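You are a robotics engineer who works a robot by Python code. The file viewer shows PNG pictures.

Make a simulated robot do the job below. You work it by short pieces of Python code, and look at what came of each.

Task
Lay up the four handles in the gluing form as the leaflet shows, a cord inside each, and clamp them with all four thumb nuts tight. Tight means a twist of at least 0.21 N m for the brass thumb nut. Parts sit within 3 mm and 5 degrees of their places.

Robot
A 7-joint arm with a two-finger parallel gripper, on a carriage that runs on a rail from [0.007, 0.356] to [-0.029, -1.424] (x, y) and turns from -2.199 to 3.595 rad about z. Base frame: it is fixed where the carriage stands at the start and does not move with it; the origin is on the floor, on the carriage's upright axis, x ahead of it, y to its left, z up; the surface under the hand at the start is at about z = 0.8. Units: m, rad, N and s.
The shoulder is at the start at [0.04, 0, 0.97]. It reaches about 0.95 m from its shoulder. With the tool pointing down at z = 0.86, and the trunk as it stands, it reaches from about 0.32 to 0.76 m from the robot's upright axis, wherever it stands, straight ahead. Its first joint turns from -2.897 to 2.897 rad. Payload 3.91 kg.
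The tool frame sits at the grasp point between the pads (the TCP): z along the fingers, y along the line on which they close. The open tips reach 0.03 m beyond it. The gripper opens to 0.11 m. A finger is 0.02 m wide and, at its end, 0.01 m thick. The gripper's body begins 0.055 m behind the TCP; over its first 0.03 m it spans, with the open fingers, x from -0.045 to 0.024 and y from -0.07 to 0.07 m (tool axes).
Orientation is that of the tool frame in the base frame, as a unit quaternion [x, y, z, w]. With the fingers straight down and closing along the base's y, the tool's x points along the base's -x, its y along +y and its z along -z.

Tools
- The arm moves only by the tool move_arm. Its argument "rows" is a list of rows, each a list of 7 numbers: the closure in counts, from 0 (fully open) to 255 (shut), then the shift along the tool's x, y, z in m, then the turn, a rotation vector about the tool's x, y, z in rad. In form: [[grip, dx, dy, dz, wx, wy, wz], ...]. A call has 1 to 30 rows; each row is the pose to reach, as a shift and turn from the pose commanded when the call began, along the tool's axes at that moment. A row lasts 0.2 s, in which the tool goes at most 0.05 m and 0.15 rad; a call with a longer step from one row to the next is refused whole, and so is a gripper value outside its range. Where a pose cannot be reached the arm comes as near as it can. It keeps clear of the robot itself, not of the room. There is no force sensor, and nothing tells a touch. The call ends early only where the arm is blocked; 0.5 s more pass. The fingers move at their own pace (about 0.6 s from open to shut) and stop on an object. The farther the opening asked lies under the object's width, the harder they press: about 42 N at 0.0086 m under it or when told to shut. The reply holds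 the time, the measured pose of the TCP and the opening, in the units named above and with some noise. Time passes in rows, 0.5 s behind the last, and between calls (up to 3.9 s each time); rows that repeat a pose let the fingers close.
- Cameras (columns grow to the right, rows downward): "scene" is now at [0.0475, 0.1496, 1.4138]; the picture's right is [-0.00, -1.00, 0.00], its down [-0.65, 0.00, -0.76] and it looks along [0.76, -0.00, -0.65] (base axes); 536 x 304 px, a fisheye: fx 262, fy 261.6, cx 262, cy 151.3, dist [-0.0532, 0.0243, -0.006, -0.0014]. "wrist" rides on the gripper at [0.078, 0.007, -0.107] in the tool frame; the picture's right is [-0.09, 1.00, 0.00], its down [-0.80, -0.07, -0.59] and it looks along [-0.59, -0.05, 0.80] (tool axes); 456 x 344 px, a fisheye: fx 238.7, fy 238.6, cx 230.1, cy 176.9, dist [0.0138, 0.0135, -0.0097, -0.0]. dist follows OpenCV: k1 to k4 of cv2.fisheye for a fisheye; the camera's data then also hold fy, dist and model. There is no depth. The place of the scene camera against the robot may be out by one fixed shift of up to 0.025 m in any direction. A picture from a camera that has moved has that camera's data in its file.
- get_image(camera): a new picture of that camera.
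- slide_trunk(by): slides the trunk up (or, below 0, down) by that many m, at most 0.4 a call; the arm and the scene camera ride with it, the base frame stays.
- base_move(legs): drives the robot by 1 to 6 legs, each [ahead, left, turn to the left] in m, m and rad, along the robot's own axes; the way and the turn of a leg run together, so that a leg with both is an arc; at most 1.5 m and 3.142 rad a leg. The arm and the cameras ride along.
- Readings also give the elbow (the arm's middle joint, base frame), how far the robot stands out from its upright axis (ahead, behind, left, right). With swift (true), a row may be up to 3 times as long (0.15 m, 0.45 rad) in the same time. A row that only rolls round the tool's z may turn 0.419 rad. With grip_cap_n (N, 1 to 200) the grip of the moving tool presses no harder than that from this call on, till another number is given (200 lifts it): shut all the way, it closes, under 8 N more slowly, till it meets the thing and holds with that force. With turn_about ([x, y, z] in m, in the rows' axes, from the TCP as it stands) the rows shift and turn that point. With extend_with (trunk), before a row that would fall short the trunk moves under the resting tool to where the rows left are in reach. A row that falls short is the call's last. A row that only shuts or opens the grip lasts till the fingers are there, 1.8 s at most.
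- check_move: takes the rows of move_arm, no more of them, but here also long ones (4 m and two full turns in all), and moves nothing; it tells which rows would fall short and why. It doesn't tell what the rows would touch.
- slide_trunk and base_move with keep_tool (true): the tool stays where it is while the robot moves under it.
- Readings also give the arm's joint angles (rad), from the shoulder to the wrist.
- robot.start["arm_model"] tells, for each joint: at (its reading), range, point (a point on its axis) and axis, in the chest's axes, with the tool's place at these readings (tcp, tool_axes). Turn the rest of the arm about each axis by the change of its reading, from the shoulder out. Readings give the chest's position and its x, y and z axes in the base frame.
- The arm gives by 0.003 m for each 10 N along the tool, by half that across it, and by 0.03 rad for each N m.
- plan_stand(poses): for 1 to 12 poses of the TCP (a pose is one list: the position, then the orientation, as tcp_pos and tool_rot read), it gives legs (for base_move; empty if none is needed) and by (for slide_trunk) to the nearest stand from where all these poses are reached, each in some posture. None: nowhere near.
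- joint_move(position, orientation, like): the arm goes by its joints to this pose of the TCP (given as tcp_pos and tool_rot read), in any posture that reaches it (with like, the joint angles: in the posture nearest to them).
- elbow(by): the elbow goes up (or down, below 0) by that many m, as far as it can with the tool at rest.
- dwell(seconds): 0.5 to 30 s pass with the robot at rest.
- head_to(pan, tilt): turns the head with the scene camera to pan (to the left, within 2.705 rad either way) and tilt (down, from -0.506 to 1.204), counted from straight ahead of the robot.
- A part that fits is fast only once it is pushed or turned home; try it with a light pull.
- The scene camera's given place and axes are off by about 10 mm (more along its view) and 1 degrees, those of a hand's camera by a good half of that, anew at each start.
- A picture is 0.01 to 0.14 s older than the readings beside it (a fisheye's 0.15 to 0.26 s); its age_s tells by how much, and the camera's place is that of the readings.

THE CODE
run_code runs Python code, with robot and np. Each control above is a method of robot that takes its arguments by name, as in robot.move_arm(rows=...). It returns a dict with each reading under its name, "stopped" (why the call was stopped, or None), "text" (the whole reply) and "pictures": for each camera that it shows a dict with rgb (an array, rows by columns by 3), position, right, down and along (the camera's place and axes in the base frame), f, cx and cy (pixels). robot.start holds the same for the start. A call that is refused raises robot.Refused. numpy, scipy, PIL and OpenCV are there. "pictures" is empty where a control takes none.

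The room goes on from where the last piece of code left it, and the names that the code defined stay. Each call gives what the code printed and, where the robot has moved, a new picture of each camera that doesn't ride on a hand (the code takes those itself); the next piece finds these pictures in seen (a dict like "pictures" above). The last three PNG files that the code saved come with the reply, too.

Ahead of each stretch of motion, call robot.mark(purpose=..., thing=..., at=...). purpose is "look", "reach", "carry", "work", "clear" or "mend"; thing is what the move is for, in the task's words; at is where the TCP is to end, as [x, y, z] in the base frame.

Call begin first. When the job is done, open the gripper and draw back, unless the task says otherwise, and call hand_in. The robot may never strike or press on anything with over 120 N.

Request:
begin()

```text
The code runs in /workdir/runs/start0.
clock: 0.0
tcp_pos: [0.4061, -0.4074, 1.0397]
tool_rot: [0.0, 1.0, 0.0, 0.0]
finger_gap: 0.11
joint angles: [1.014, 0.433, 0.25, 1.405, -0.106, 1.316, -0.759]
elbow: [0.1509, -0.1561, 1.2994]
trunk travel left (down, up): [-0.415, 0.175]
robot x, y, heading: [0.0023, -0.0011, -0.003]
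stands out: [0.461, 0.209, 0.568, 1.636]
chest position: [0.0009, -0.0001, 0.9691]
chest axes: [[1.0, 0.0, 0.0], [0.0, 1.0, 0.0], [0.0, 0.0, 1.0]]
head pan, tilt: [-0.003, 0.71]
at 0 s; pictures: scene
```

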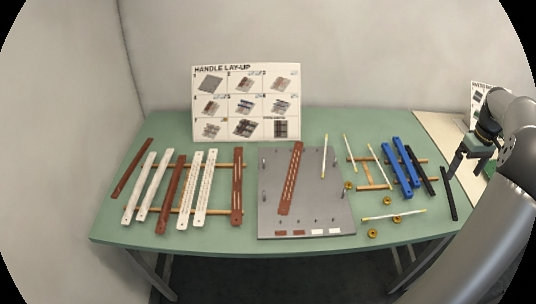

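```python
from PIL import Image
import cv2, json
print(robot.start.keys())
for k,v in robot.start.items():
    if k not in('pictures',): print(k, v)
r=robot.get_image(camera='scene')
print(r.keys())
p=r['pictures']['scene']
print({k:v for k,v in p.items() if k!='rgb'})
im=Image.fromarray(p['rgb']); im.resize((536*3,304*3),Image.LANCZOS).save('s.png')
r=robot.get_image(camera='wrist')
p=r['pictures']['wrist']
print({k:v for k,v in p.items() if k!='rgb'})
im=Image.fromarray(p['rgb']); im.resize((456*3,344*3),Image.LANCZOS).save('w.png')
```

```text
dict_keys(['stopped', 'text', 'clock', 'tcp_pos', 'tool_rot', 'finger_gap', 'joint angles', 'elbow', 'trunk travel left (down, up)', 'robot x, y, heading', 'stands out', 'chest position', 'chest axes', 'head pan, tilt', 'pictures', 'arm_model'])
stopped None
text clock: 0.0
tcp_pos: [0.4061, -0.4074, 1.0397]
tool_rot: [0.0, 1.0, 0.0, 0.0]
finger_gap: 0.11
joint angles: [1.014, 0.433, 0.25, 1.405, -0.106, 1.316, -0.759]
elbow: [0.1509, -0.1561, 1.2994]
trunk travel left (down, up): [-0.415, 0.175]
robot x, y, heading: [0.0023, -0.0011, -0.003]
stands out: [0.461, 0.209, 0.568, 1.636]
chest position: [0.0009, -0.0001, 0.9691]
chest axes: [[1.0, 0.0, 0.0], [0.0, 1.0, 0.0], [0.0, 0.0, 1.0]]
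head pan, tilt: [-0.003, 0.71]
clock 0.0
tcp_pos [0.4061, -0.4074, 1.0397]
tool_rot [0.0, 1.0, 0.0, 0.0]
finger_gap 0.11
joint angles [1.014, 0.433, 0.25, 1.405, -0.106, 1.316, -0.759]
elbow [0.1509, -0.1561, 1.2994]
trunk travel left (down, up) [-0.415, 0.175]
robot x, y, heading [0.0023, -0.0011, -0.003]
stands out [0.461, 0.209, 0.568, 1.636]
chest position [0.0009, -0.0001, 0.9691]
chest axes [[1.0, 0.0, 0.0], [0.0, 1.0, 0.0], [0.0, 0.0, 1.0]]
head pan, tilt [-0.003, 0.71]
arm_model {'at': [1.01456, 0.43249, 0.24958, 1.40569, -0.10716, 1.31668, -0.75974], 'range': [[-2.86234, 2.86234], [-1.46608, 2.05949], [-2.56563, 2.56563], [0.03491, 2.56563], [-2.86234, 2.86234], [-2.00713, 2.00713], [-3.00197, 3.00197]], 'point': [[0.04, 0.0, -0.16], [0.04, 0.0, 0.0], [0.0652, -0.0406, 0.1035], [0.1496, -0.1586, 0.3297], [0.2345, -0.2448, 0.3371], [0.4062, -0.408, 0.2755], [0.4062, -0.408, 0.2055]], 'axis': [[0.0, 0.0, -1.0], [0.8492, 0.5281, 0.0], [0.2213, -0.3559, 0.9079], [0.7044, 0.7022, 0.1036], [0.7016, -0.6668, -0.2514], [0.6889, 0.7249, 0.0001], [0.0001, 0.0, -1.0]], 'slides': [False, False, False, False, False, False, False], 'tcp': [0.4063, -0.408, 0.0705], 'tool_axes': [[-1.0, 0.0002, -0.0001], [0.0002, 1.0, 0.0], [0.0001, 0.0, -1.0]]}
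dict_keys(['stopped', 'text', 'taken', 'pictures'])
{'position': array([0.0475, 0.1496, 1.4138]), 'right': array([-0.0031, -1.    ,  0.    ]), 'down': array([-0.6517,  0.002 , -0.7584]), 'along': array([ 0.7584, -0.0023, -0.6518]), 'f': 262.0, 'cx': 262.0, 'cy': 151.3, 'fy': 261.6, 'dist': array([-0.0532,  0.0243, -0.006 , -0.0014]), 'model': 'fisheye', 'age_s': 0.203}
{'position': array([ 0.3284, -0.4019,  1.147 ]), 'right': array([ 0.0883,  0.9961, -0.    ]), 'down': array([ 0.8009, -0.0709,  0.5946]), 'along': array([ 0.5922, -0.0526, -0.8041]), 'f': 238.7, 'cx': 230.1, 'cy': 176.9, 'fy': 238.6, 'dist': array([ 0.0138,  0.0135, -0.0097, -0.    ]), 'model': 'fisheye', 'age_s': 0.202}
at 0 s; pictures: s.png, w.png
```

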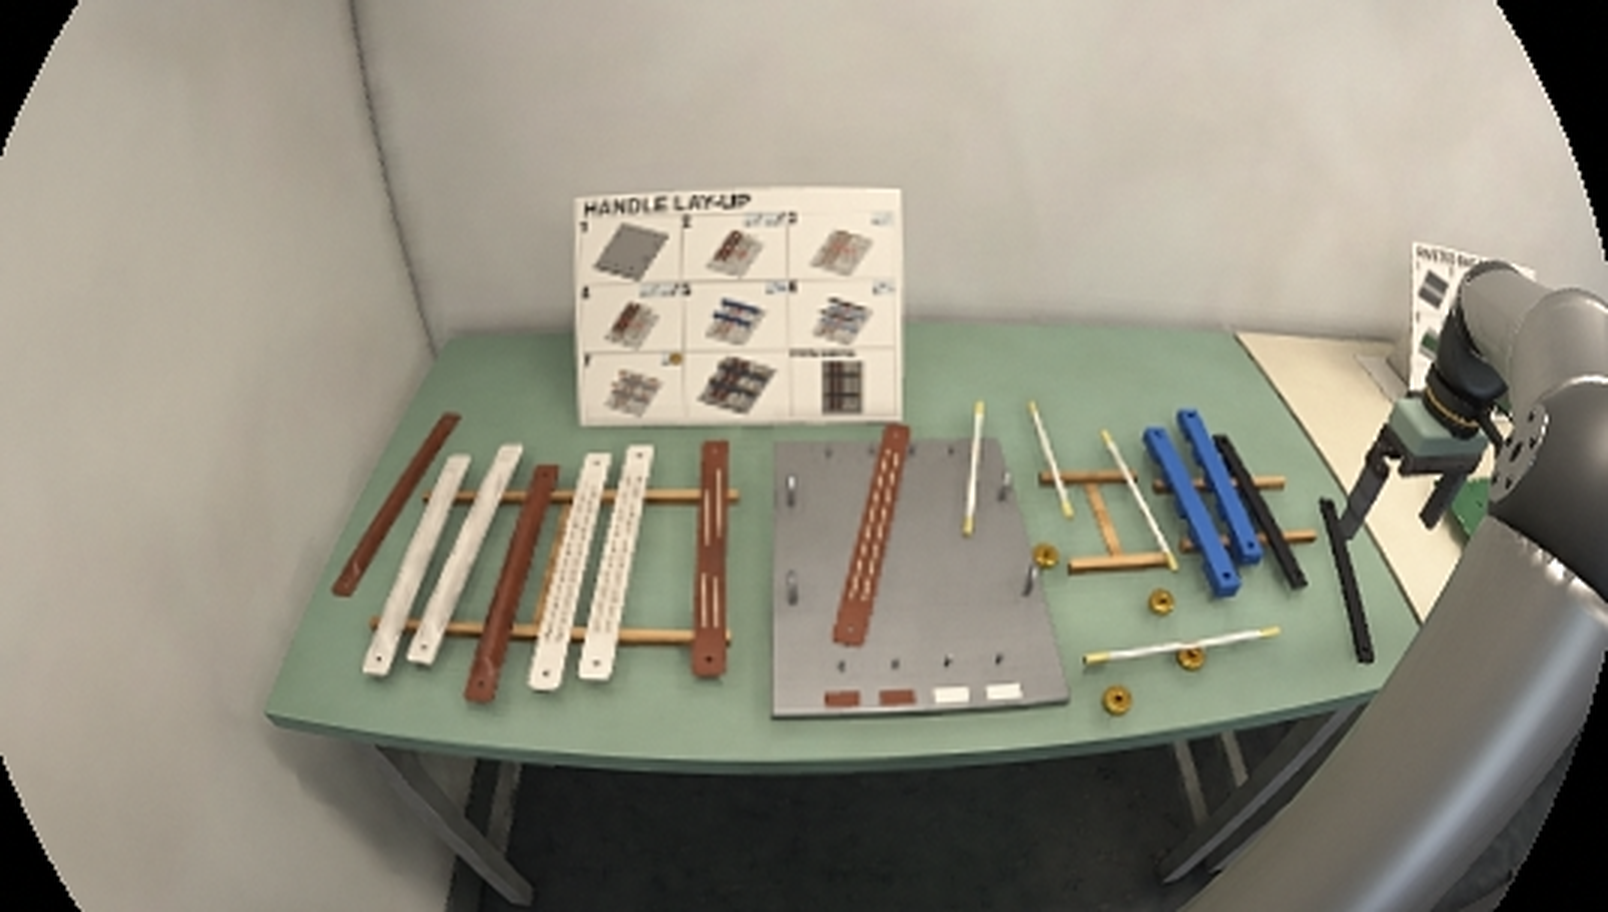

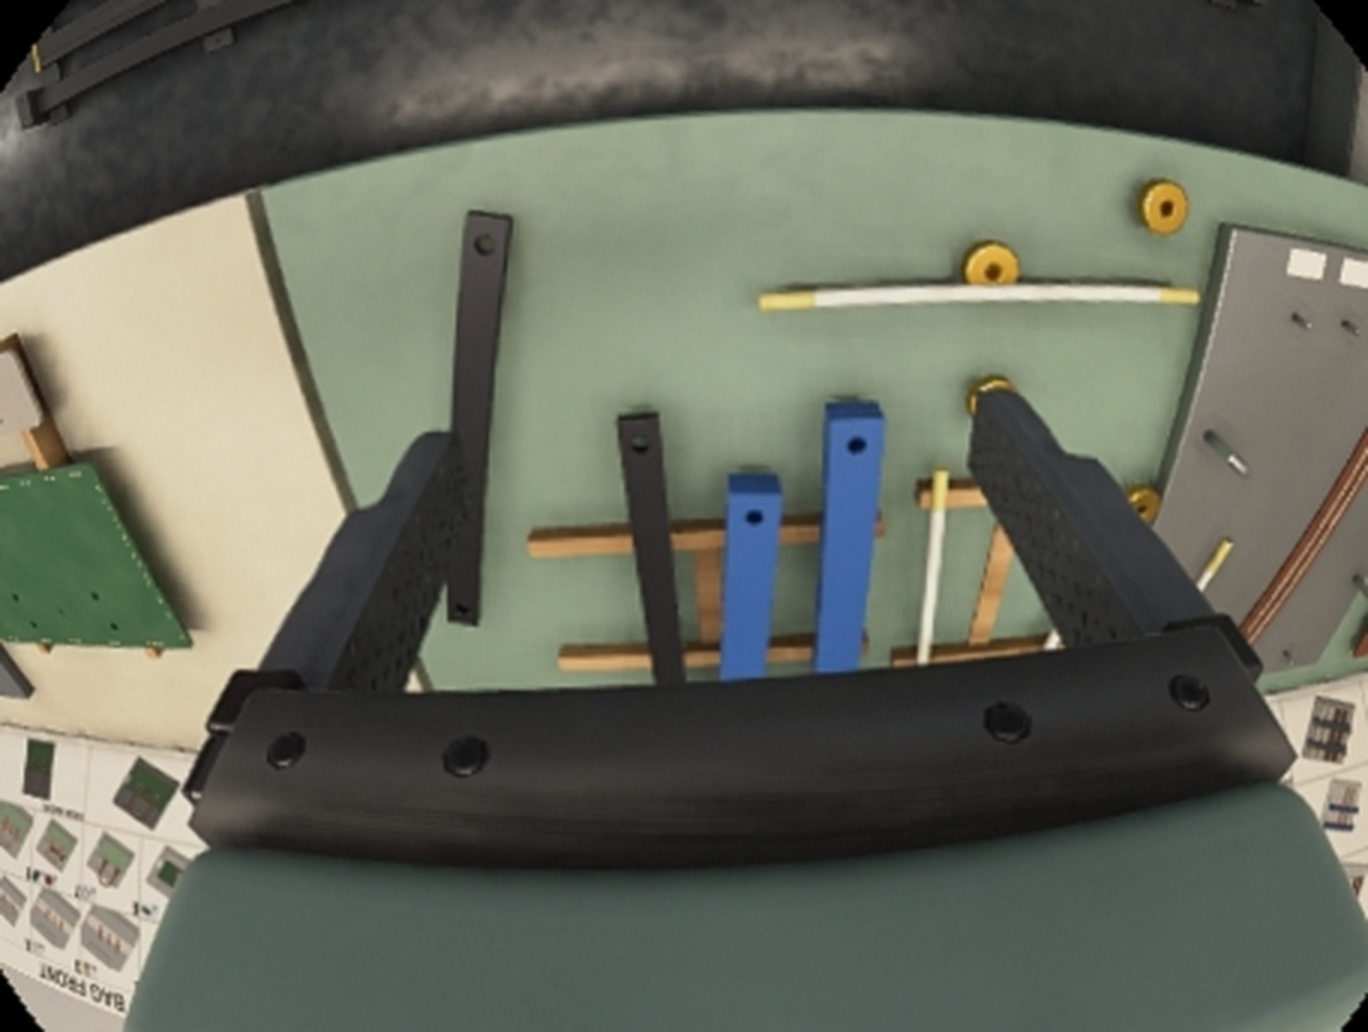

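```python
import os
from scipy.spatial.transform import Rotation as R
def grab(cam,n=1):
    ps=[robot.get_image(camera=cam)['pictures'][cam] for _ in range(n)]
    p=dict(ps[-1]); p['rgb']=np.mean([q['rgb'].astype(float) for q in ps],0).round().astype(np.uint8)
    return p
def crop(p,box,s,name):
    im=Image.fromarray(p['rgb']).crop(box); im=im.resize((im.width*s,im.height*s),Image.BICUBIC); im.save(name)
S0=grab('scene',8)
W0=grab('wrist',4)
crop(S0,(185,55,310,148),10,'a.png')
crop(S0,(95,125,260,245),8,'b.png')
crop(S0,(250,125,470,245),7,'c.png')
print(robot.get_image(camera='scene')['text'], robot.get_image(camera='scene')['taken'])
```

```text
taken
at 0 s; pictures: a.png, b.png, c.png
```

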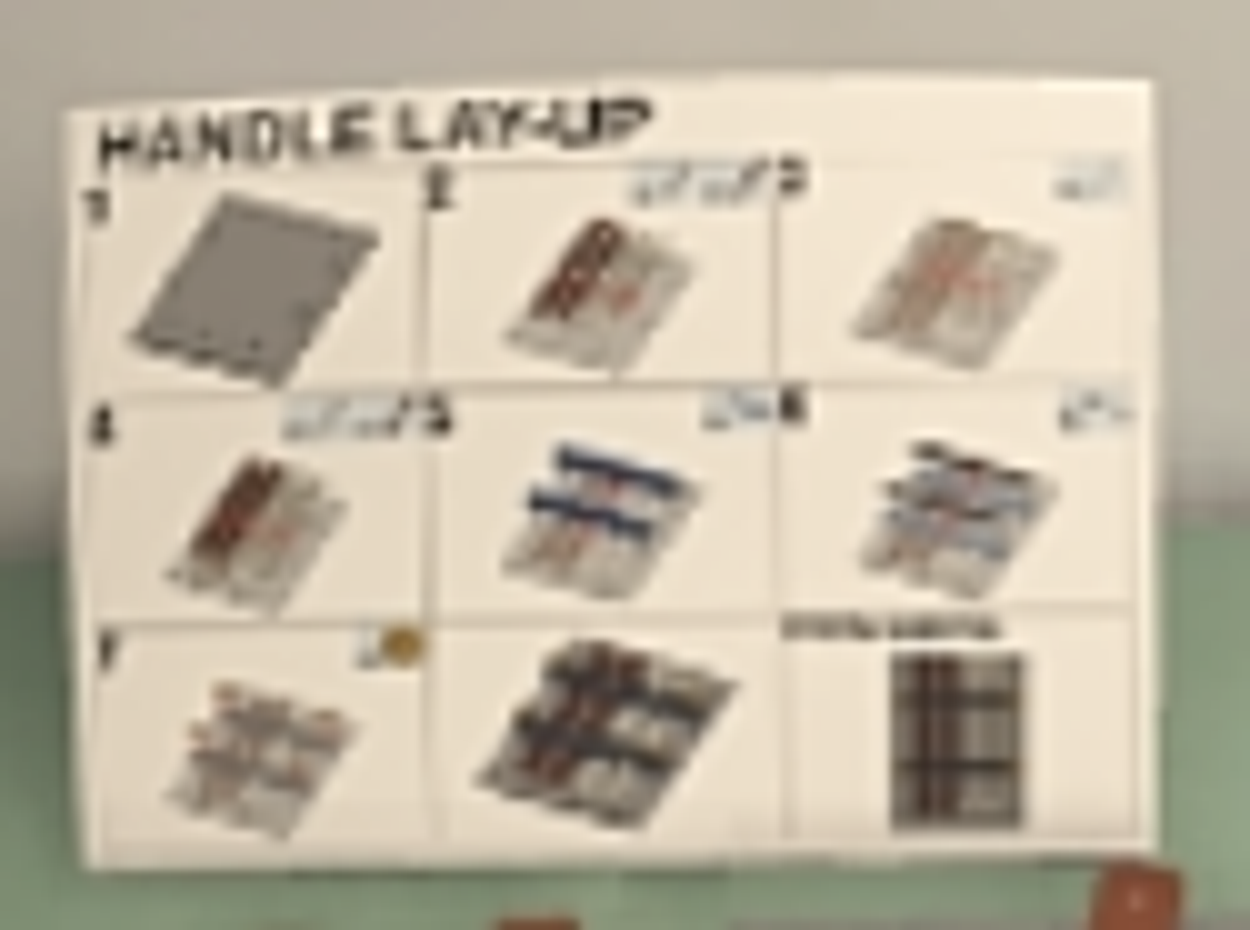

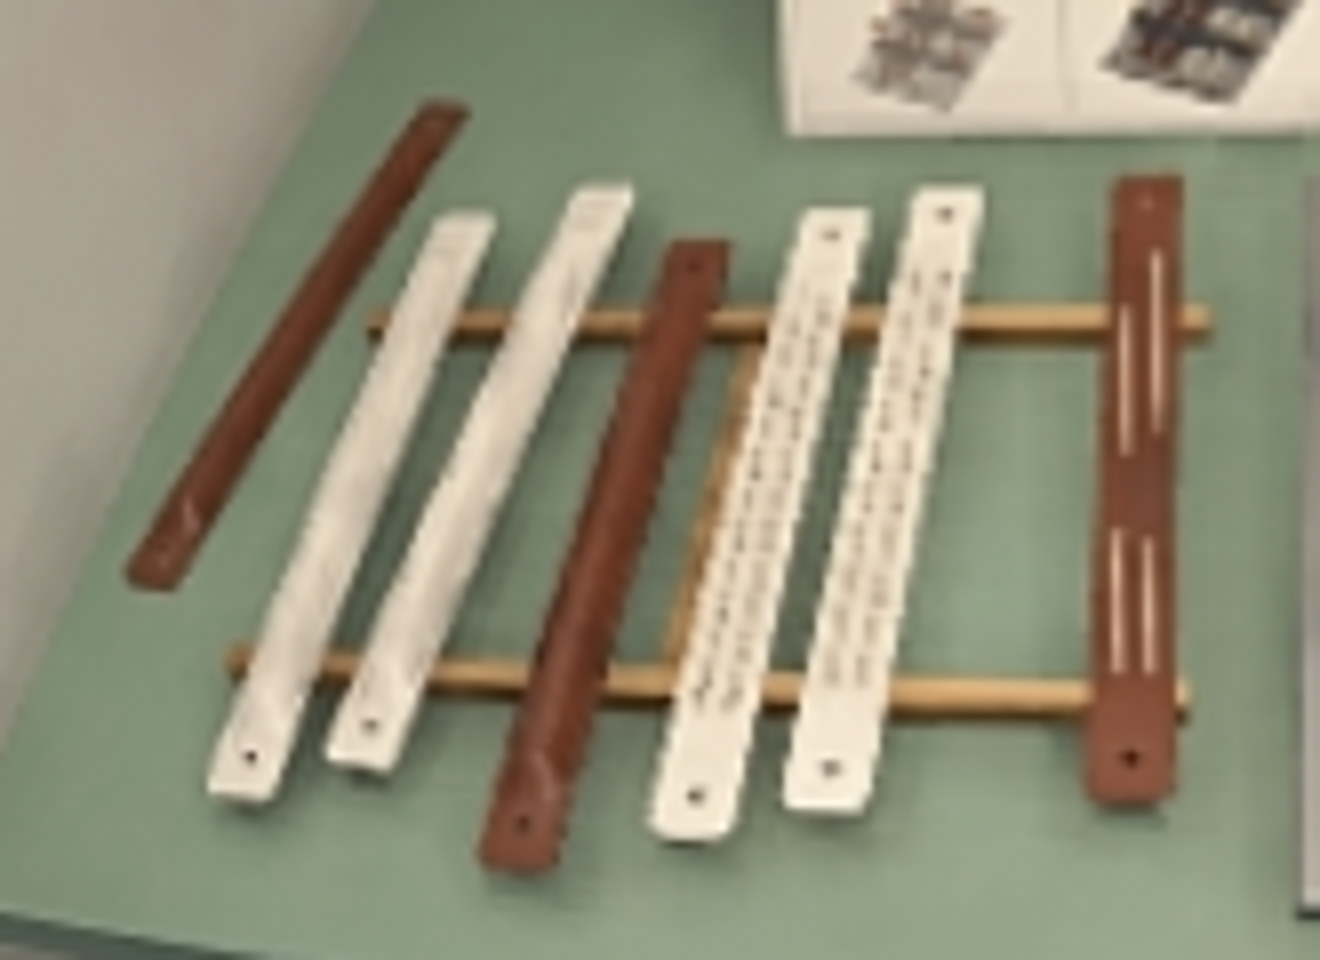

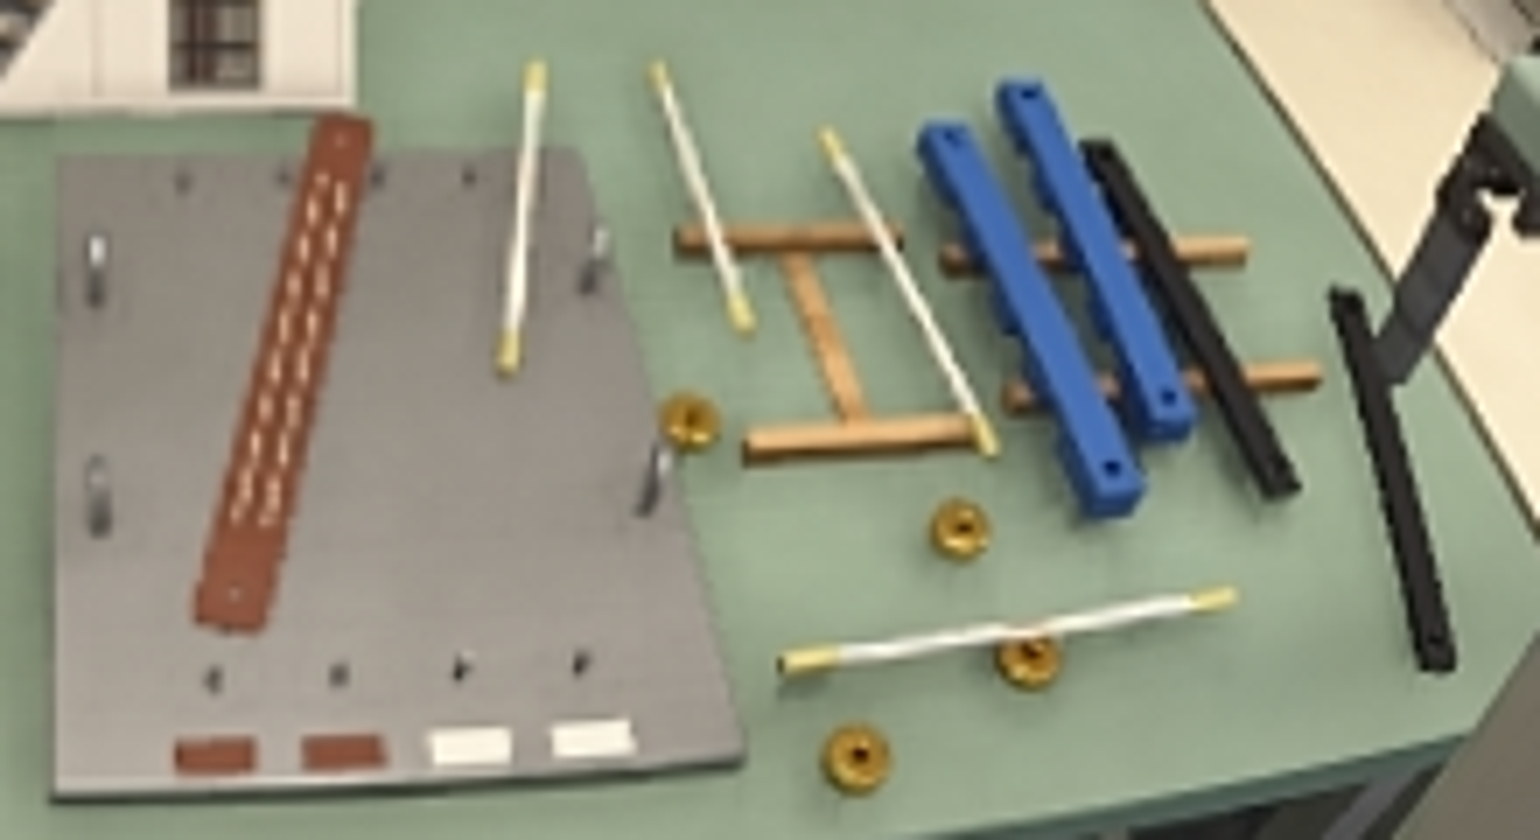

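```python
from PIL import ImageDraw
def cam_R(p):
    M=np.array([p['right'],p['down'],p['along']]).T
    u,s,vt=np.linalg.svd(M); return u@vt
def project(p,X):
    X=np.asarray(X,float); q=(X-p['position'])@cam_R(p)
    r=np.hypot(q[...,0],q[...,1]); th=np.arctan2(r,q[...,2]); k=p['dist']
    td=th*(1+k[0]*th**2+k[1]*th**4+k[2]*th**6+k[3]*th**8)
    s=td/np.maximum(r,1e-12)
    return np.stack([p['f']*q[...,0]*s+p['cx'],p['fy']*q[...,1]*s+p['cy']],-1)
def ray(p,uv):
    uv=np.asarray(uv,float); x=(uv[...,0]-p['cx'])/p['f']; y=(uv[...,1]-p['cy'])/p['fy']
    td=np.hypot(x,y); th=td.copy(); k=p['dist']
    for _ in range(12):
        f=th*(1+k[0]*th**2+k[1]*th**4+k[2]*th**6+k[3]*th**8)-td
        df=1+3*k[0]*th**2+5*k[1]*th**4+7*k[2]*th**6+9*k[3]*th**8
        th=th-f/df
    s=np.sin(th)/np.maximum(td,1e-12)
    return np.stack([x*s,y*s,np.cos(th)],-1)@cam_R(p).T
def onz(p,uv,z):
    d=ray(p,uv); t=(z-p['position'][2])/d[...,2]; return p['position']+d*t[...,None]
def ortho(p,xr,yr,z,res,name=None,grid=0.05,marks=None):
    # picture: up = +x, left = +y
    xs=np.arange(xr[1],xr[0],-res); ys=np.arange(yr[1],yr[0],-res)
    X,Y=np.meshgrid(xs,ys,indexing='ij'); uv=project(p,np.stack([X,Y,np.full_like(X,z)],-1)).astype(np.float32)
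    im=cv2.remap(p['rgb'],uv[...,0],uv[...,1],cv2.INTER_CUBIC)
    if name is None: return im
    I=Image.fromarray(im); d=ImageDraw.Draw(I,'RGBA')
    if grid:
        for x in np.arange(np.ceil(xr[0]/grid)*grid,xr[1],grid):
            v=(xr[1]-x)/res; d.line([(0,v),(I.width,v)],fill=(0,255,255,70)); d.text((2,v),'%.3f'%x,fill=(255,0,0,255))
        for y in np.arange(np.ceil(yr[0]/grid)*grid,yr[1],grid):
            u=(yr[1]-y)/res; d.line([(u,0),(u,I.height)],fill=(0,255,255,70)); d.text((u+2,2),'%.3f'%y,fill=(255,0,0,255))
    for m in (marks if marks is not None else []):
        u=(yr[1]-m[1])/res; v=(xr[1]-m[0])/res; d.line([(u-5,v),(u+5,v)],fill=(255,0,255,255)); d.line([(u,v-5),(u,v+5)],fill=(255,0,255,255))
    I.save(name); return im
ortho(S0,(0.25,0.95),(-0.6,0.75),0.81,0.0009,'a.png')
ortho(W0,(0.25,0.8),(-0.65,0.1),0.81,0.0006,'b.png')
```

```text
at 0 s; pictures: a.png, b.png
```

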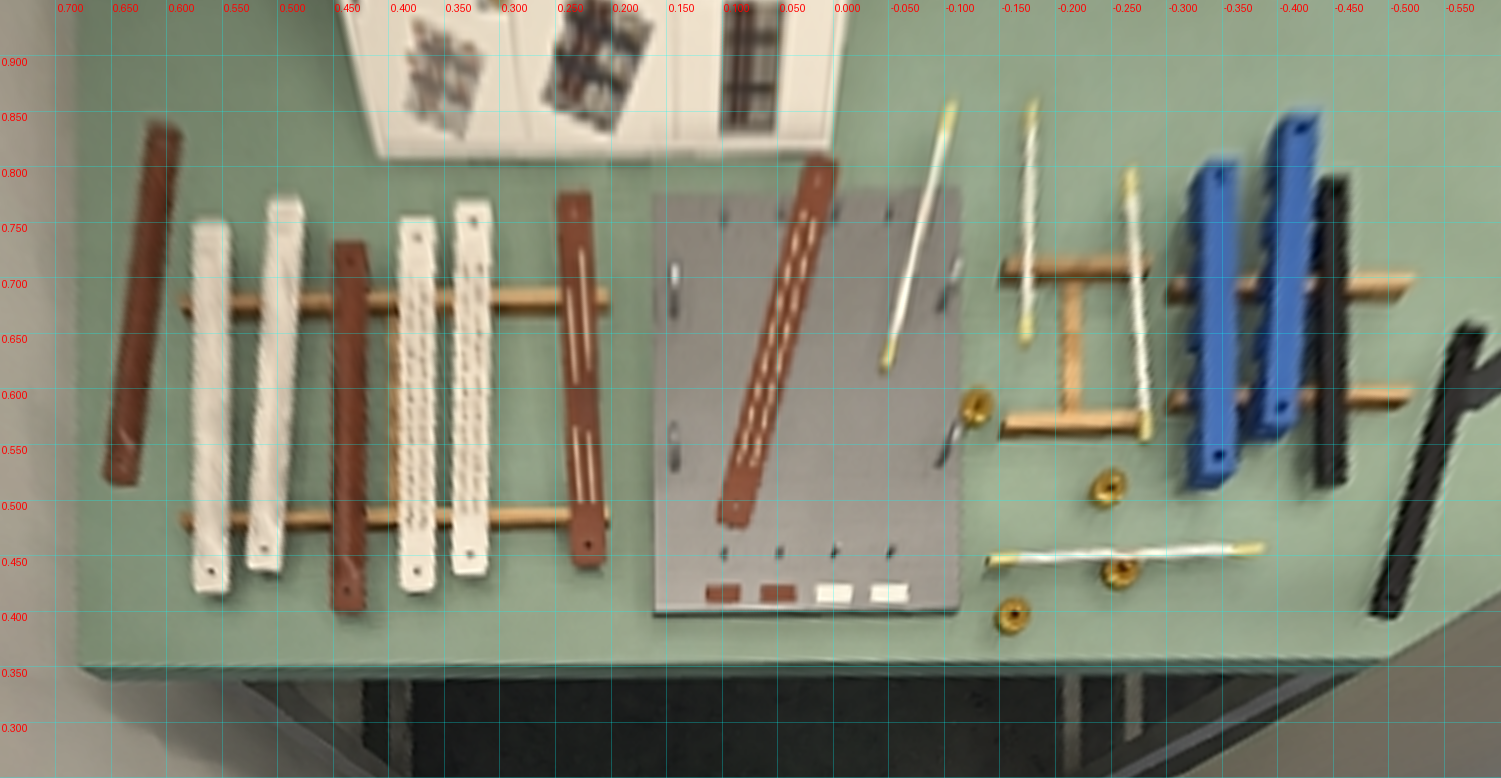

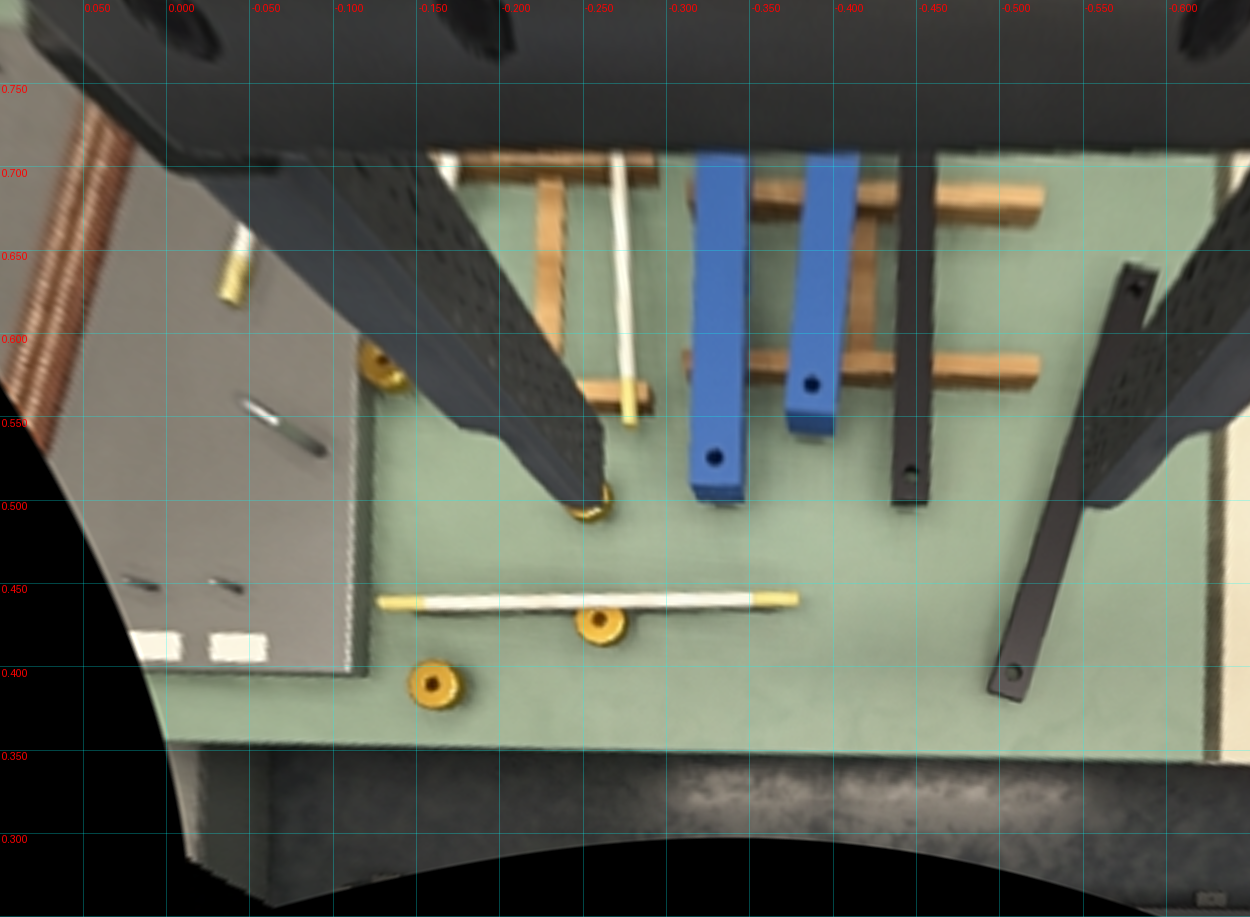

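```python
bl=onz(S0,[193.2,141.5],0.8); br=onz(S0,[300.3,140.3],0.8)
print(bl,br,np.linalg.norm(bl-br))
d1=ray(S0,[191.2,65.5]); d2=ray(S0,[300.2,62.3])
for x in (0.85,0.88,0.9,0.92,0.95):
    a=S0['position']+d1*(x-S0['position'][0])/d1[0]; b=S0['position']+d2*(x-S0['position'][0])/d2[0]
    print(x,a,b,np.linalg.norm(a-b))
print('table corners',onz(S0,[89,238],0.8),onz(S0,[149,111],0.8),onz(S0,[412,110],0.8))
print('wall corner on floor? ',[onz(S0,[146,115],z) for z in (0.8,0.7,0.6)])

Rdown=R.from_quat([0,1,0,0])
def Rt(yaw=0,pitch=0,roll=0):
    # yaw about base z; pitch>0: fingers lean forward (+x)
    return R.from_rotvec([0,0,yaw])*R.from_rotvec([0,-pitch,0])*R.from_rotvec([roll,0,0])*Rdown
class St: pass
st=St(); st.p=np.array([0.4062,-0.4077,1.0397]); st.R=Rdown; st.g=0; st.last=robot.start; st.log=[]
def rows_from(poses):
    return [[float(g)]+list(map(float,st.R.inv().apply(np.asarray(p)-st.p)))+list(map(float,(st.R.inv()*Rr).as_rotvec())) for p,Rr,g in poses]
def chk(poses):
    r=robot.check_move(rows=rows_from(poses)); return r['text']
print(Rt(0,0.7).apply([0,0,1]))
print(chk([([0.70,0.2,1.03],Rt(0,0.75),0)]))
print(chk([([0.6,0.05,1.03],Rt(0,0),0),([0.735,-0.075,0.84],Rt(0,0),0),([0.745,-0.175,0.84],Rt(0,0),0),([0.69,-0.395,0.85],Rt(0,0),0),([0.59,0.385,0.84],Rt(0,0),0)]))
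```

```text
[0.82081686 0.41339894 0.8       ] [0.82577558 0.00108648 0.8       ] 0.4123422778358163
0.85 [0.85       0.38297041 1.10218345] [0.85       0.02256035 1.10709372] 0.36044350513318574
0.88 [0.88       0.39169454 1.09053423] [0.88       0.0178112  1.09562806] 0.3739180286895664
0.9 [0.9        0.39751062 1.08276809] [0.9        0.01464511 1.08798429] 0.3829010443938203
0.92 [0.92       0.40332671 1.07500194] [0.92       0.01147901 1.08034052] 0.3918840600980742
0.95 [0.95       0.41205083 1.06335273] [0.95       0.00672986 1.06887486] 0.4053585836544548
table corners [0.35336964 0.68108397 0.8       ] [1.06475396 0.69631821 0.8       ] [ 1.09609667 -0.64971517  0.8       ]
wall corner on floor?  [array([1.02924067, 0.69934893, 0.8       ]), array([1.18918539, 0.78891376, 0.7       ]), array([1.3491301 , 0.87847859, 0.6       ])]
[ 0.64421769  0.         -0.76484219]
every row is in reach
would fall short: row 4 (row 4: the arm is stretched; short by 0.081 m and 0.0 rad; another posture of the arm reaches the last pose; with extend_with the robot looks for a place from which the rows are in reach)
at 0 s; pictures: scene
```

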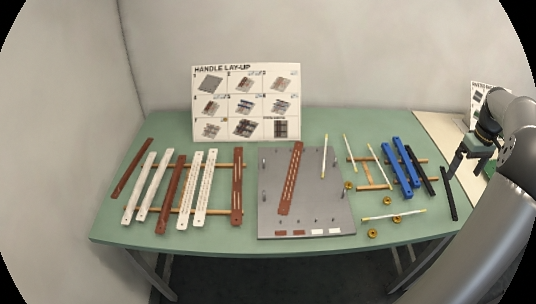

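```python
import pickle
def plan(wps,v=0.045,w=0.13,acc=0.016,blend=0.04,vend=None):
    """wps: list of (pos,R,grip[,vmax]); smooth rows from the commanded pose"""
    P=[np.r_[st.p,0,0,0,st.g]]; V=[]
    for wp in wps:
        rv=(st.R.inv()*wp[1]).as_rotvec() if isinstance(wp[1],R) else np.asarray(wp[1],float)
        P.append(np.r_[wp[0],rv,wp[2]]); V.append(wp[3] if len(wp)>3 else v)
    P=np.array(P); k=v/w
    def dist(a,b): return np.maximum(np.linalg.norm((b-a)[...,:3],axis=-1),k*np.linalg.norm((b-a)[...,3:6],axis=-1))
    L=[max(dist(P[i],P[i+1]),1e-6) for i in range(len(P)-1)]
    bl=blend if isinstance(blend,(list,tuple)) else [blend]*len(P)
    pts=[P[0]]; vs=[V[0]]; cur=P[0]
    for i in range(1,len(P)):
        if i<len(P)-1:
            b=min(bl[i-1],0.5*L[i-1] if i>1 else 0.8*L[i-1],0.5*L[i] if i<len(P)-2 else 0.8*L[i])
            a=P[i]+(P[i-1]-P[i])*b/L[i-1]; c=P[i]+(P[i+1]-P[i])*b/L[i]
        else: a=P[i]
        for t in np.linspace(0,1,120)[1:]: pts.append(cur+(a-cur)*t); vs.append(V[i-1])
        if i<len(P)-1:
            u1=(P[i]-P[i-1])[:3]; u2=(P[i+1]-P[i])[:3]
            cs=u1@u2/max(np.linalg.norm(u1)*np.linalg.norm(u2),1e-12)
            vc=max(0.012,np.sqrt(acc*1.5*b/max(np.sqrt(max(2-2*cs,0))/2,0.05)))
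            for t in np.linspace(0,1,40)[1:]:
                pts.append((1-t)**2*a+2*t*(1-t)*P[i]+t*t*c); vs.append(min(vc,V[i-1]*(1-t)+V[i]*t))
            cur=c
    pts=np.array(pts); vs=np.array(vs,float); ds=np.maximum(dist(pts[:-1],pts[1:]),1e-9)
    vs[0]=min(vs[0],0.004); vs[-1]=min(vs[-1],0.003 if vend is None else vend)
    for i in range(1,len(vs)): vs[i]=min(vs[i],np.sqrt(vs[i-1]**2+2*acc*ds[i-1]))
    for i in range(len(vs)-2,-1,-1): vs[i]=min(vs[i],np.sqrt(vs[i+1]**2+2*acc*ds[i]))
    T=np.r_[0,np.cumsum(ds/(0.5*(vs[1:]+vs[:-1])))]
    n=max(1,int(np.ceil(T[-1]))); tt=np.linspace(0,T[-1],n+1)[1:]
    Q=np.stack([np.interp(tt,T,pts[:,j]) for j in range(7)],1)
    return [(q[:3],st.R*R.from_rotvec(q[3:6]),q[6]) for q in Q]
def send(poses,quiet=False,**kw):
    r=None
    for i in range(0,len(poses),30):
        ch=poses[i:i+30]; rows=rows_from(ch)
        for row in rows: row[0]=float(np.clip(round(row[0],1),0,255))
        r=robot.move_arm(rows=rows,**kw)
        st.p=np.array(ch[-1][0],float); st.R=ch[-1][1]; st.g=ch[-1][2]; st.last=r
        e=np.array(r['tcp_pos'])-st.p; er=(R.from_quat(r['tool_rot'])*st.R.inv()).as_rotvec()
        st.log.append((st.p.copy(),st.R,r['tcp_pos'],r['tool_rot'],r['joint angles']))
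        if not quiet or r['stopped']: print('t=%.1f n=%d'%(r['clock'],len(ch)),'tcp',r['tcp_pos'],'err mm',np.round(e*1000,1),'rot mrad',np.round(er*1000,1),'gap',r['finger_gap'],'stop',r['stopped'])
        if r['stopped']:
            print(r['text']); raise RuntimeError('stopped')
    return r
def go(wps,check=True,kw={},**k):
    ps=plan(wps,**k)
    if check:
        t=chk(ps[:30] if len(ps)<=30 else [ps[i] for i in np.linspace(0,len(ps)-1,30).astype(int)])
        if 'every row is in reach' not in t: print(t); raise RuntimeError('reach')
    return send(ps,**kw)
views={}
def look(name,n=4,scene=False):
    p=grab('wrist',n); p['tcp']=np.array(st.last['tcp_pos']); p['rot']=R.from_quat(st.last['tool_rot']); p['cmd']=(st.p.copy(),st.R); p['gap']=st.last['finger_gap']
    views[name]=p
    if scene: views[name+'_s']=grab('scene',n)
    return p
def show(p,name,s=3,flip=True):
    im=Image.fromarray(p['rgb']); im=im.resize((im.width*s,im.height*s),Image.BICUBIC)
    (im.rotate(180) if flip else im).save(name)
W0['tcp']=np.array(robot.start['tcp_pos']); W0['rot']=Rdown; W0['cmd']=(st.p.copy(),st.R); W0['gap']=0.11; views['w0']=W0; views['s0']=S0
robot.mark(purpose='look',thing='leaflet',at=[0.755,0.2,1.042])
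go([([0.53,0.0,1.03],Rt(),0)])
p=look('form1'); show(p,'a.png')
print(st.last['text'])
print(p['position'],p['right'],p['down'],p['along'])
go([([0.755,0.2,1.042],Rt(0.0,0.72),0)])
p=look('leaf1'); show(p,'b.png',4)
print(st.last['text'])
```

```text
t=2.8 n=12 tcp [0.5318, 0.002, 1.0296] err mm [ 1.8  2.  -0.4] rot mrad [-2.  0.  0.] gap 0.11 stop None
clock: 2.8
tcp_pos: [0.5318, 0.002, 1.0296]
tool_rot: [0.0, 1.0, -0.001, 0.0]
finger_gap: 0.11
joint angles: [0.389, 0.307, 0.492, 1.648, -0.154, 1.225, 0.136]
elbow: [0.1825, -0.0415, 1.3204]
joints allow a turn about the tool's z of: [2.967, -3.84]
trunk travel left (down, up): [-0.415, 0.175]
robot x, y, heading: [0.0022, -0.0011, -0.003]
stands out: [0.576, 0.209, 0.568, 1.636]
chest position: [0.0009, 0.0, 0.969]
chest axes: [[1.0, 0.0, 0.0], [0.0, 1.0, -0.0001], [0.0, 0.0001, 1.0]]
head pan, tilt: [-0.003, 0.71]
[0.4547 0.0092 1.1353] [ 0.0883  0.9961 -0.0017] [ 0.8015 -0.0701  0.5938] [ 0.5913 -0.0538 -0.8046]
t=5.3 n=10 tcp [0.7552, 0.2004, 1.042] err mm [0.2 0.4 0. ] rot mrad [-1.9  5.  -0.7] gap 0.11 stop None
clock: 5.3
tcp_pos: [0.7552, 0.2004, 1.042]
tool_rot: [0.0, 0.937, -0.001, 0.35]
finger_gap: 0.11
joint angles: [-0.145, 0.656, 0.325, 1.192, -0.661, 0.714, 0.71]
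elbow: [0.3001, 0.0506, 1.2485]
joints allow a turn about the tool's z of: [3.142, -3.84]
trunk travel left (down, up): [-0.415, 0.175]
robot x, y, heading: [0.0023, -0.0011, -0.003]
stands out: [0.783, 0.209, 0.568, 1.636]
chest position: [0.0009, -0.0002, 0.9694]
chest axes: [[1.0, 0.0, 0.0], [0.0, 1.0, 0.0001], [0.0, -0.0001, 1.0]]
head pan, tilt: [-0.003, 0.71]
at 5 s; pictures: scene, a.png, b.png
```

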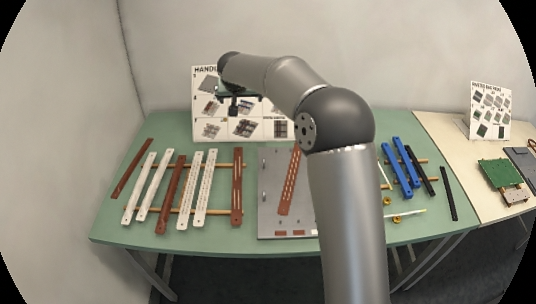

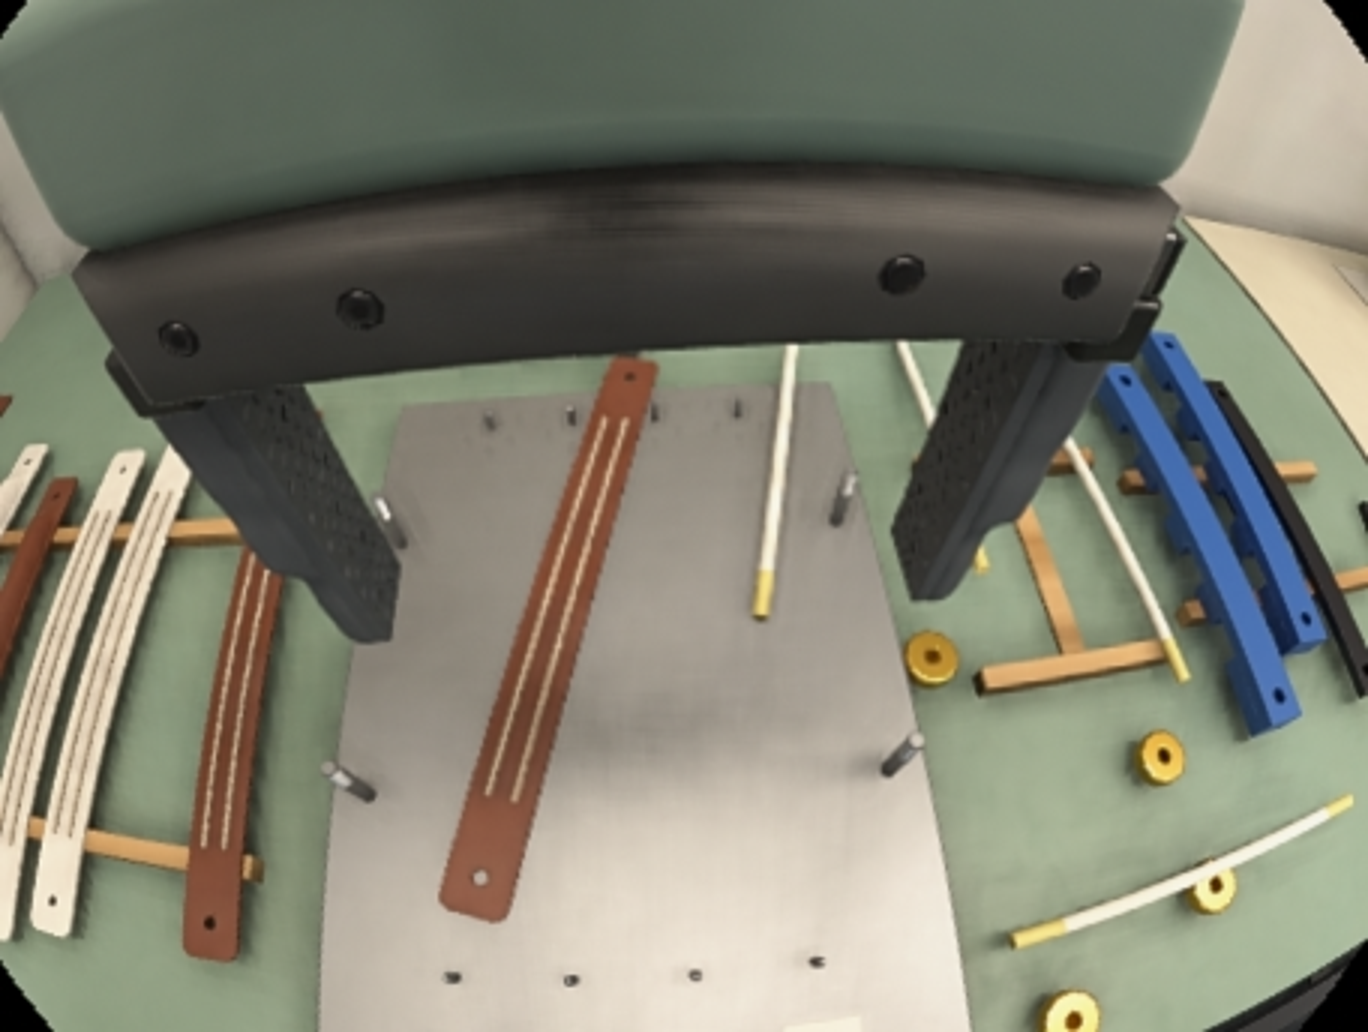

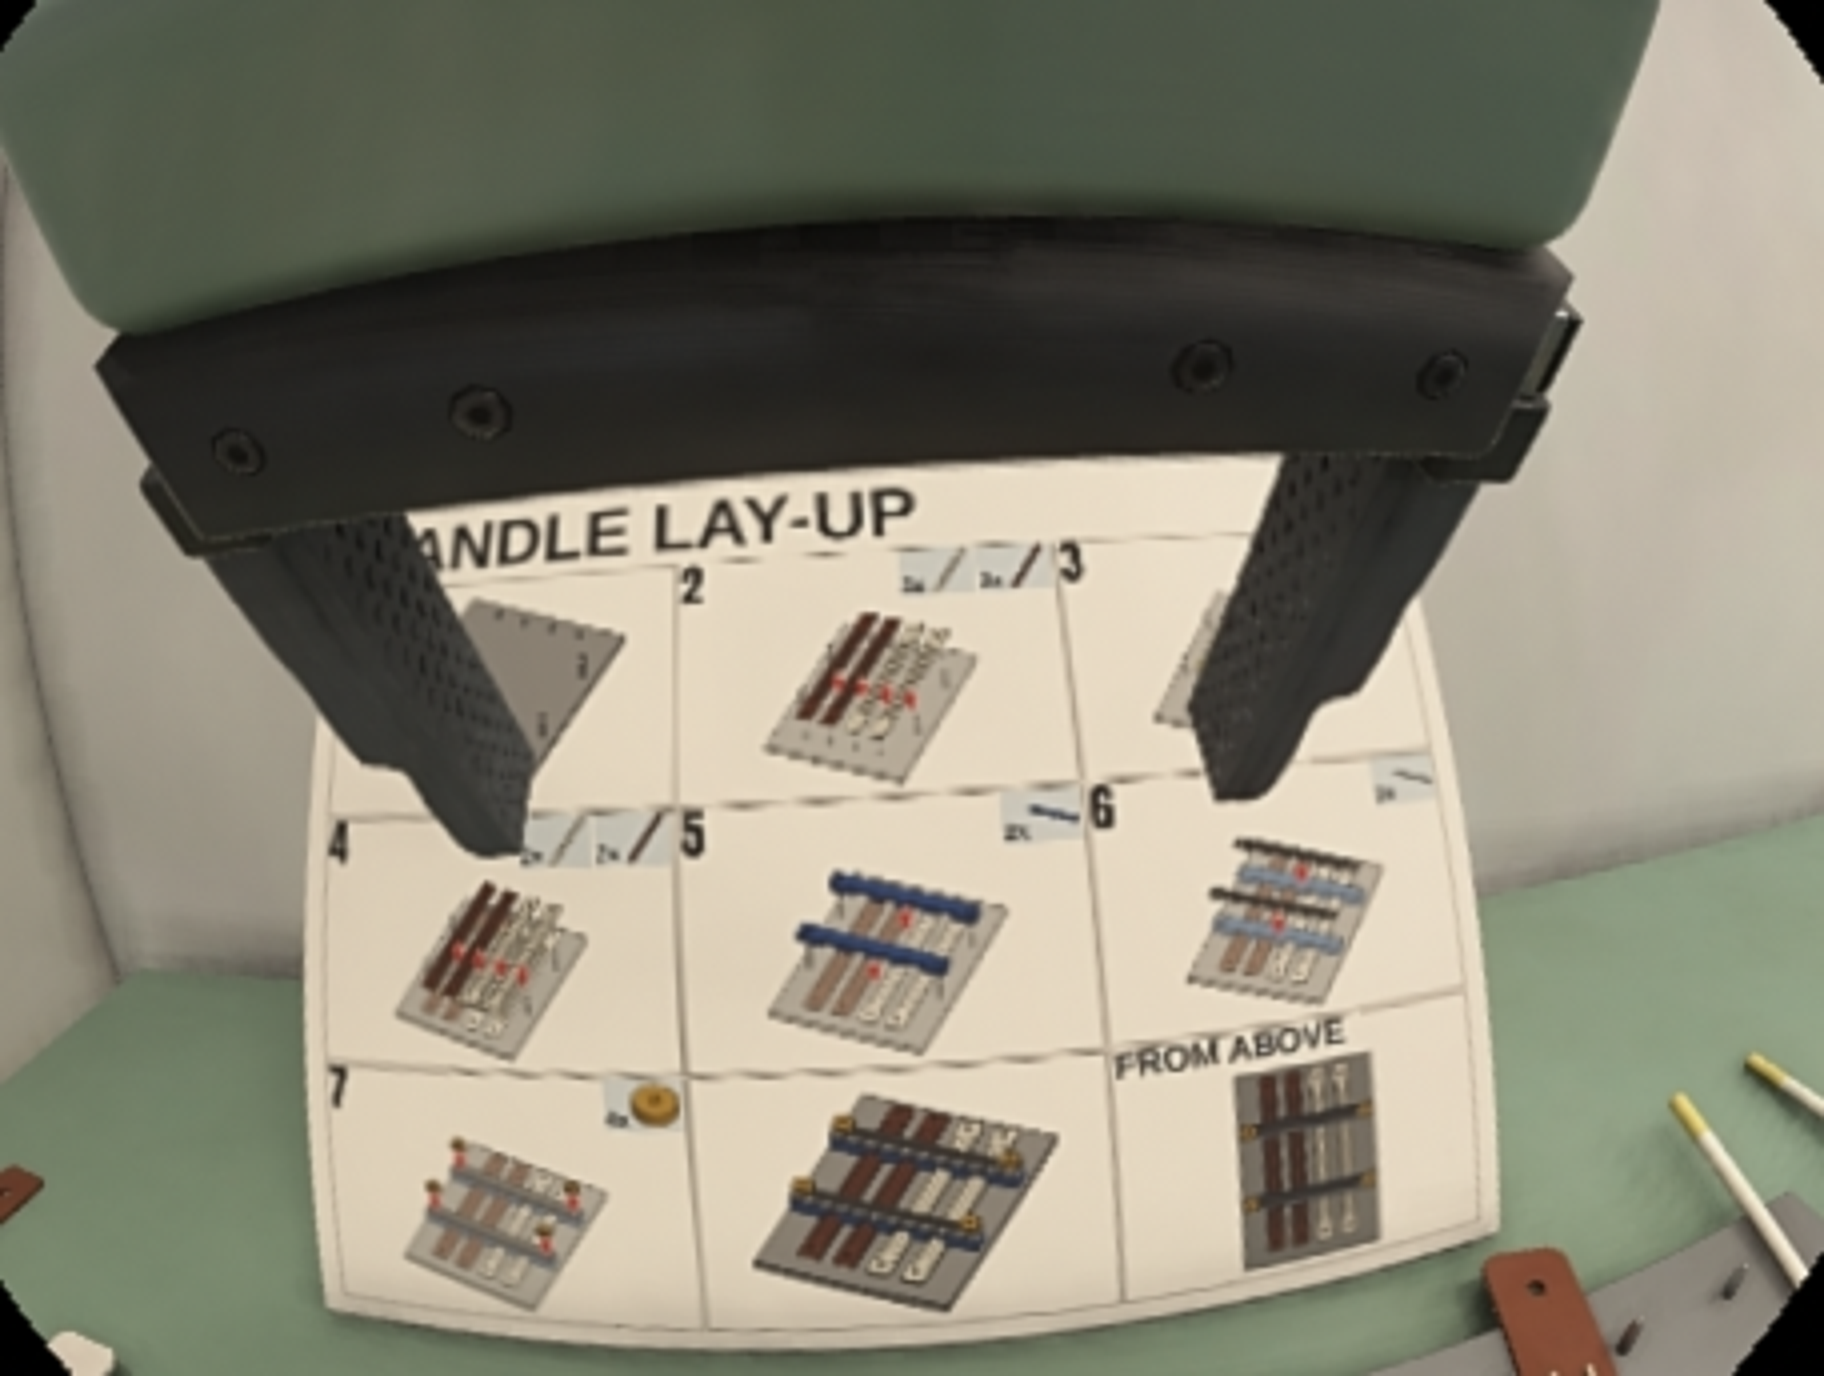

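```python
p=look('leaf1',12)
im=Image.fromarray(p['rgb']).rotate(180)
im.crop((170,132,275,202)).resize((1260,840),Image.LANCZOS).save('a.png')
im.crop((80,198,275,335)).resize((195*8,137*8),Image.LANCZOS).save('b.png')
im.crop((265,185,380,330)).resize((115*8,145*8),Image.LANCZOS).save('c.png')
```

```text
at 5 s; pictures: a.png, b.png, c.png
```

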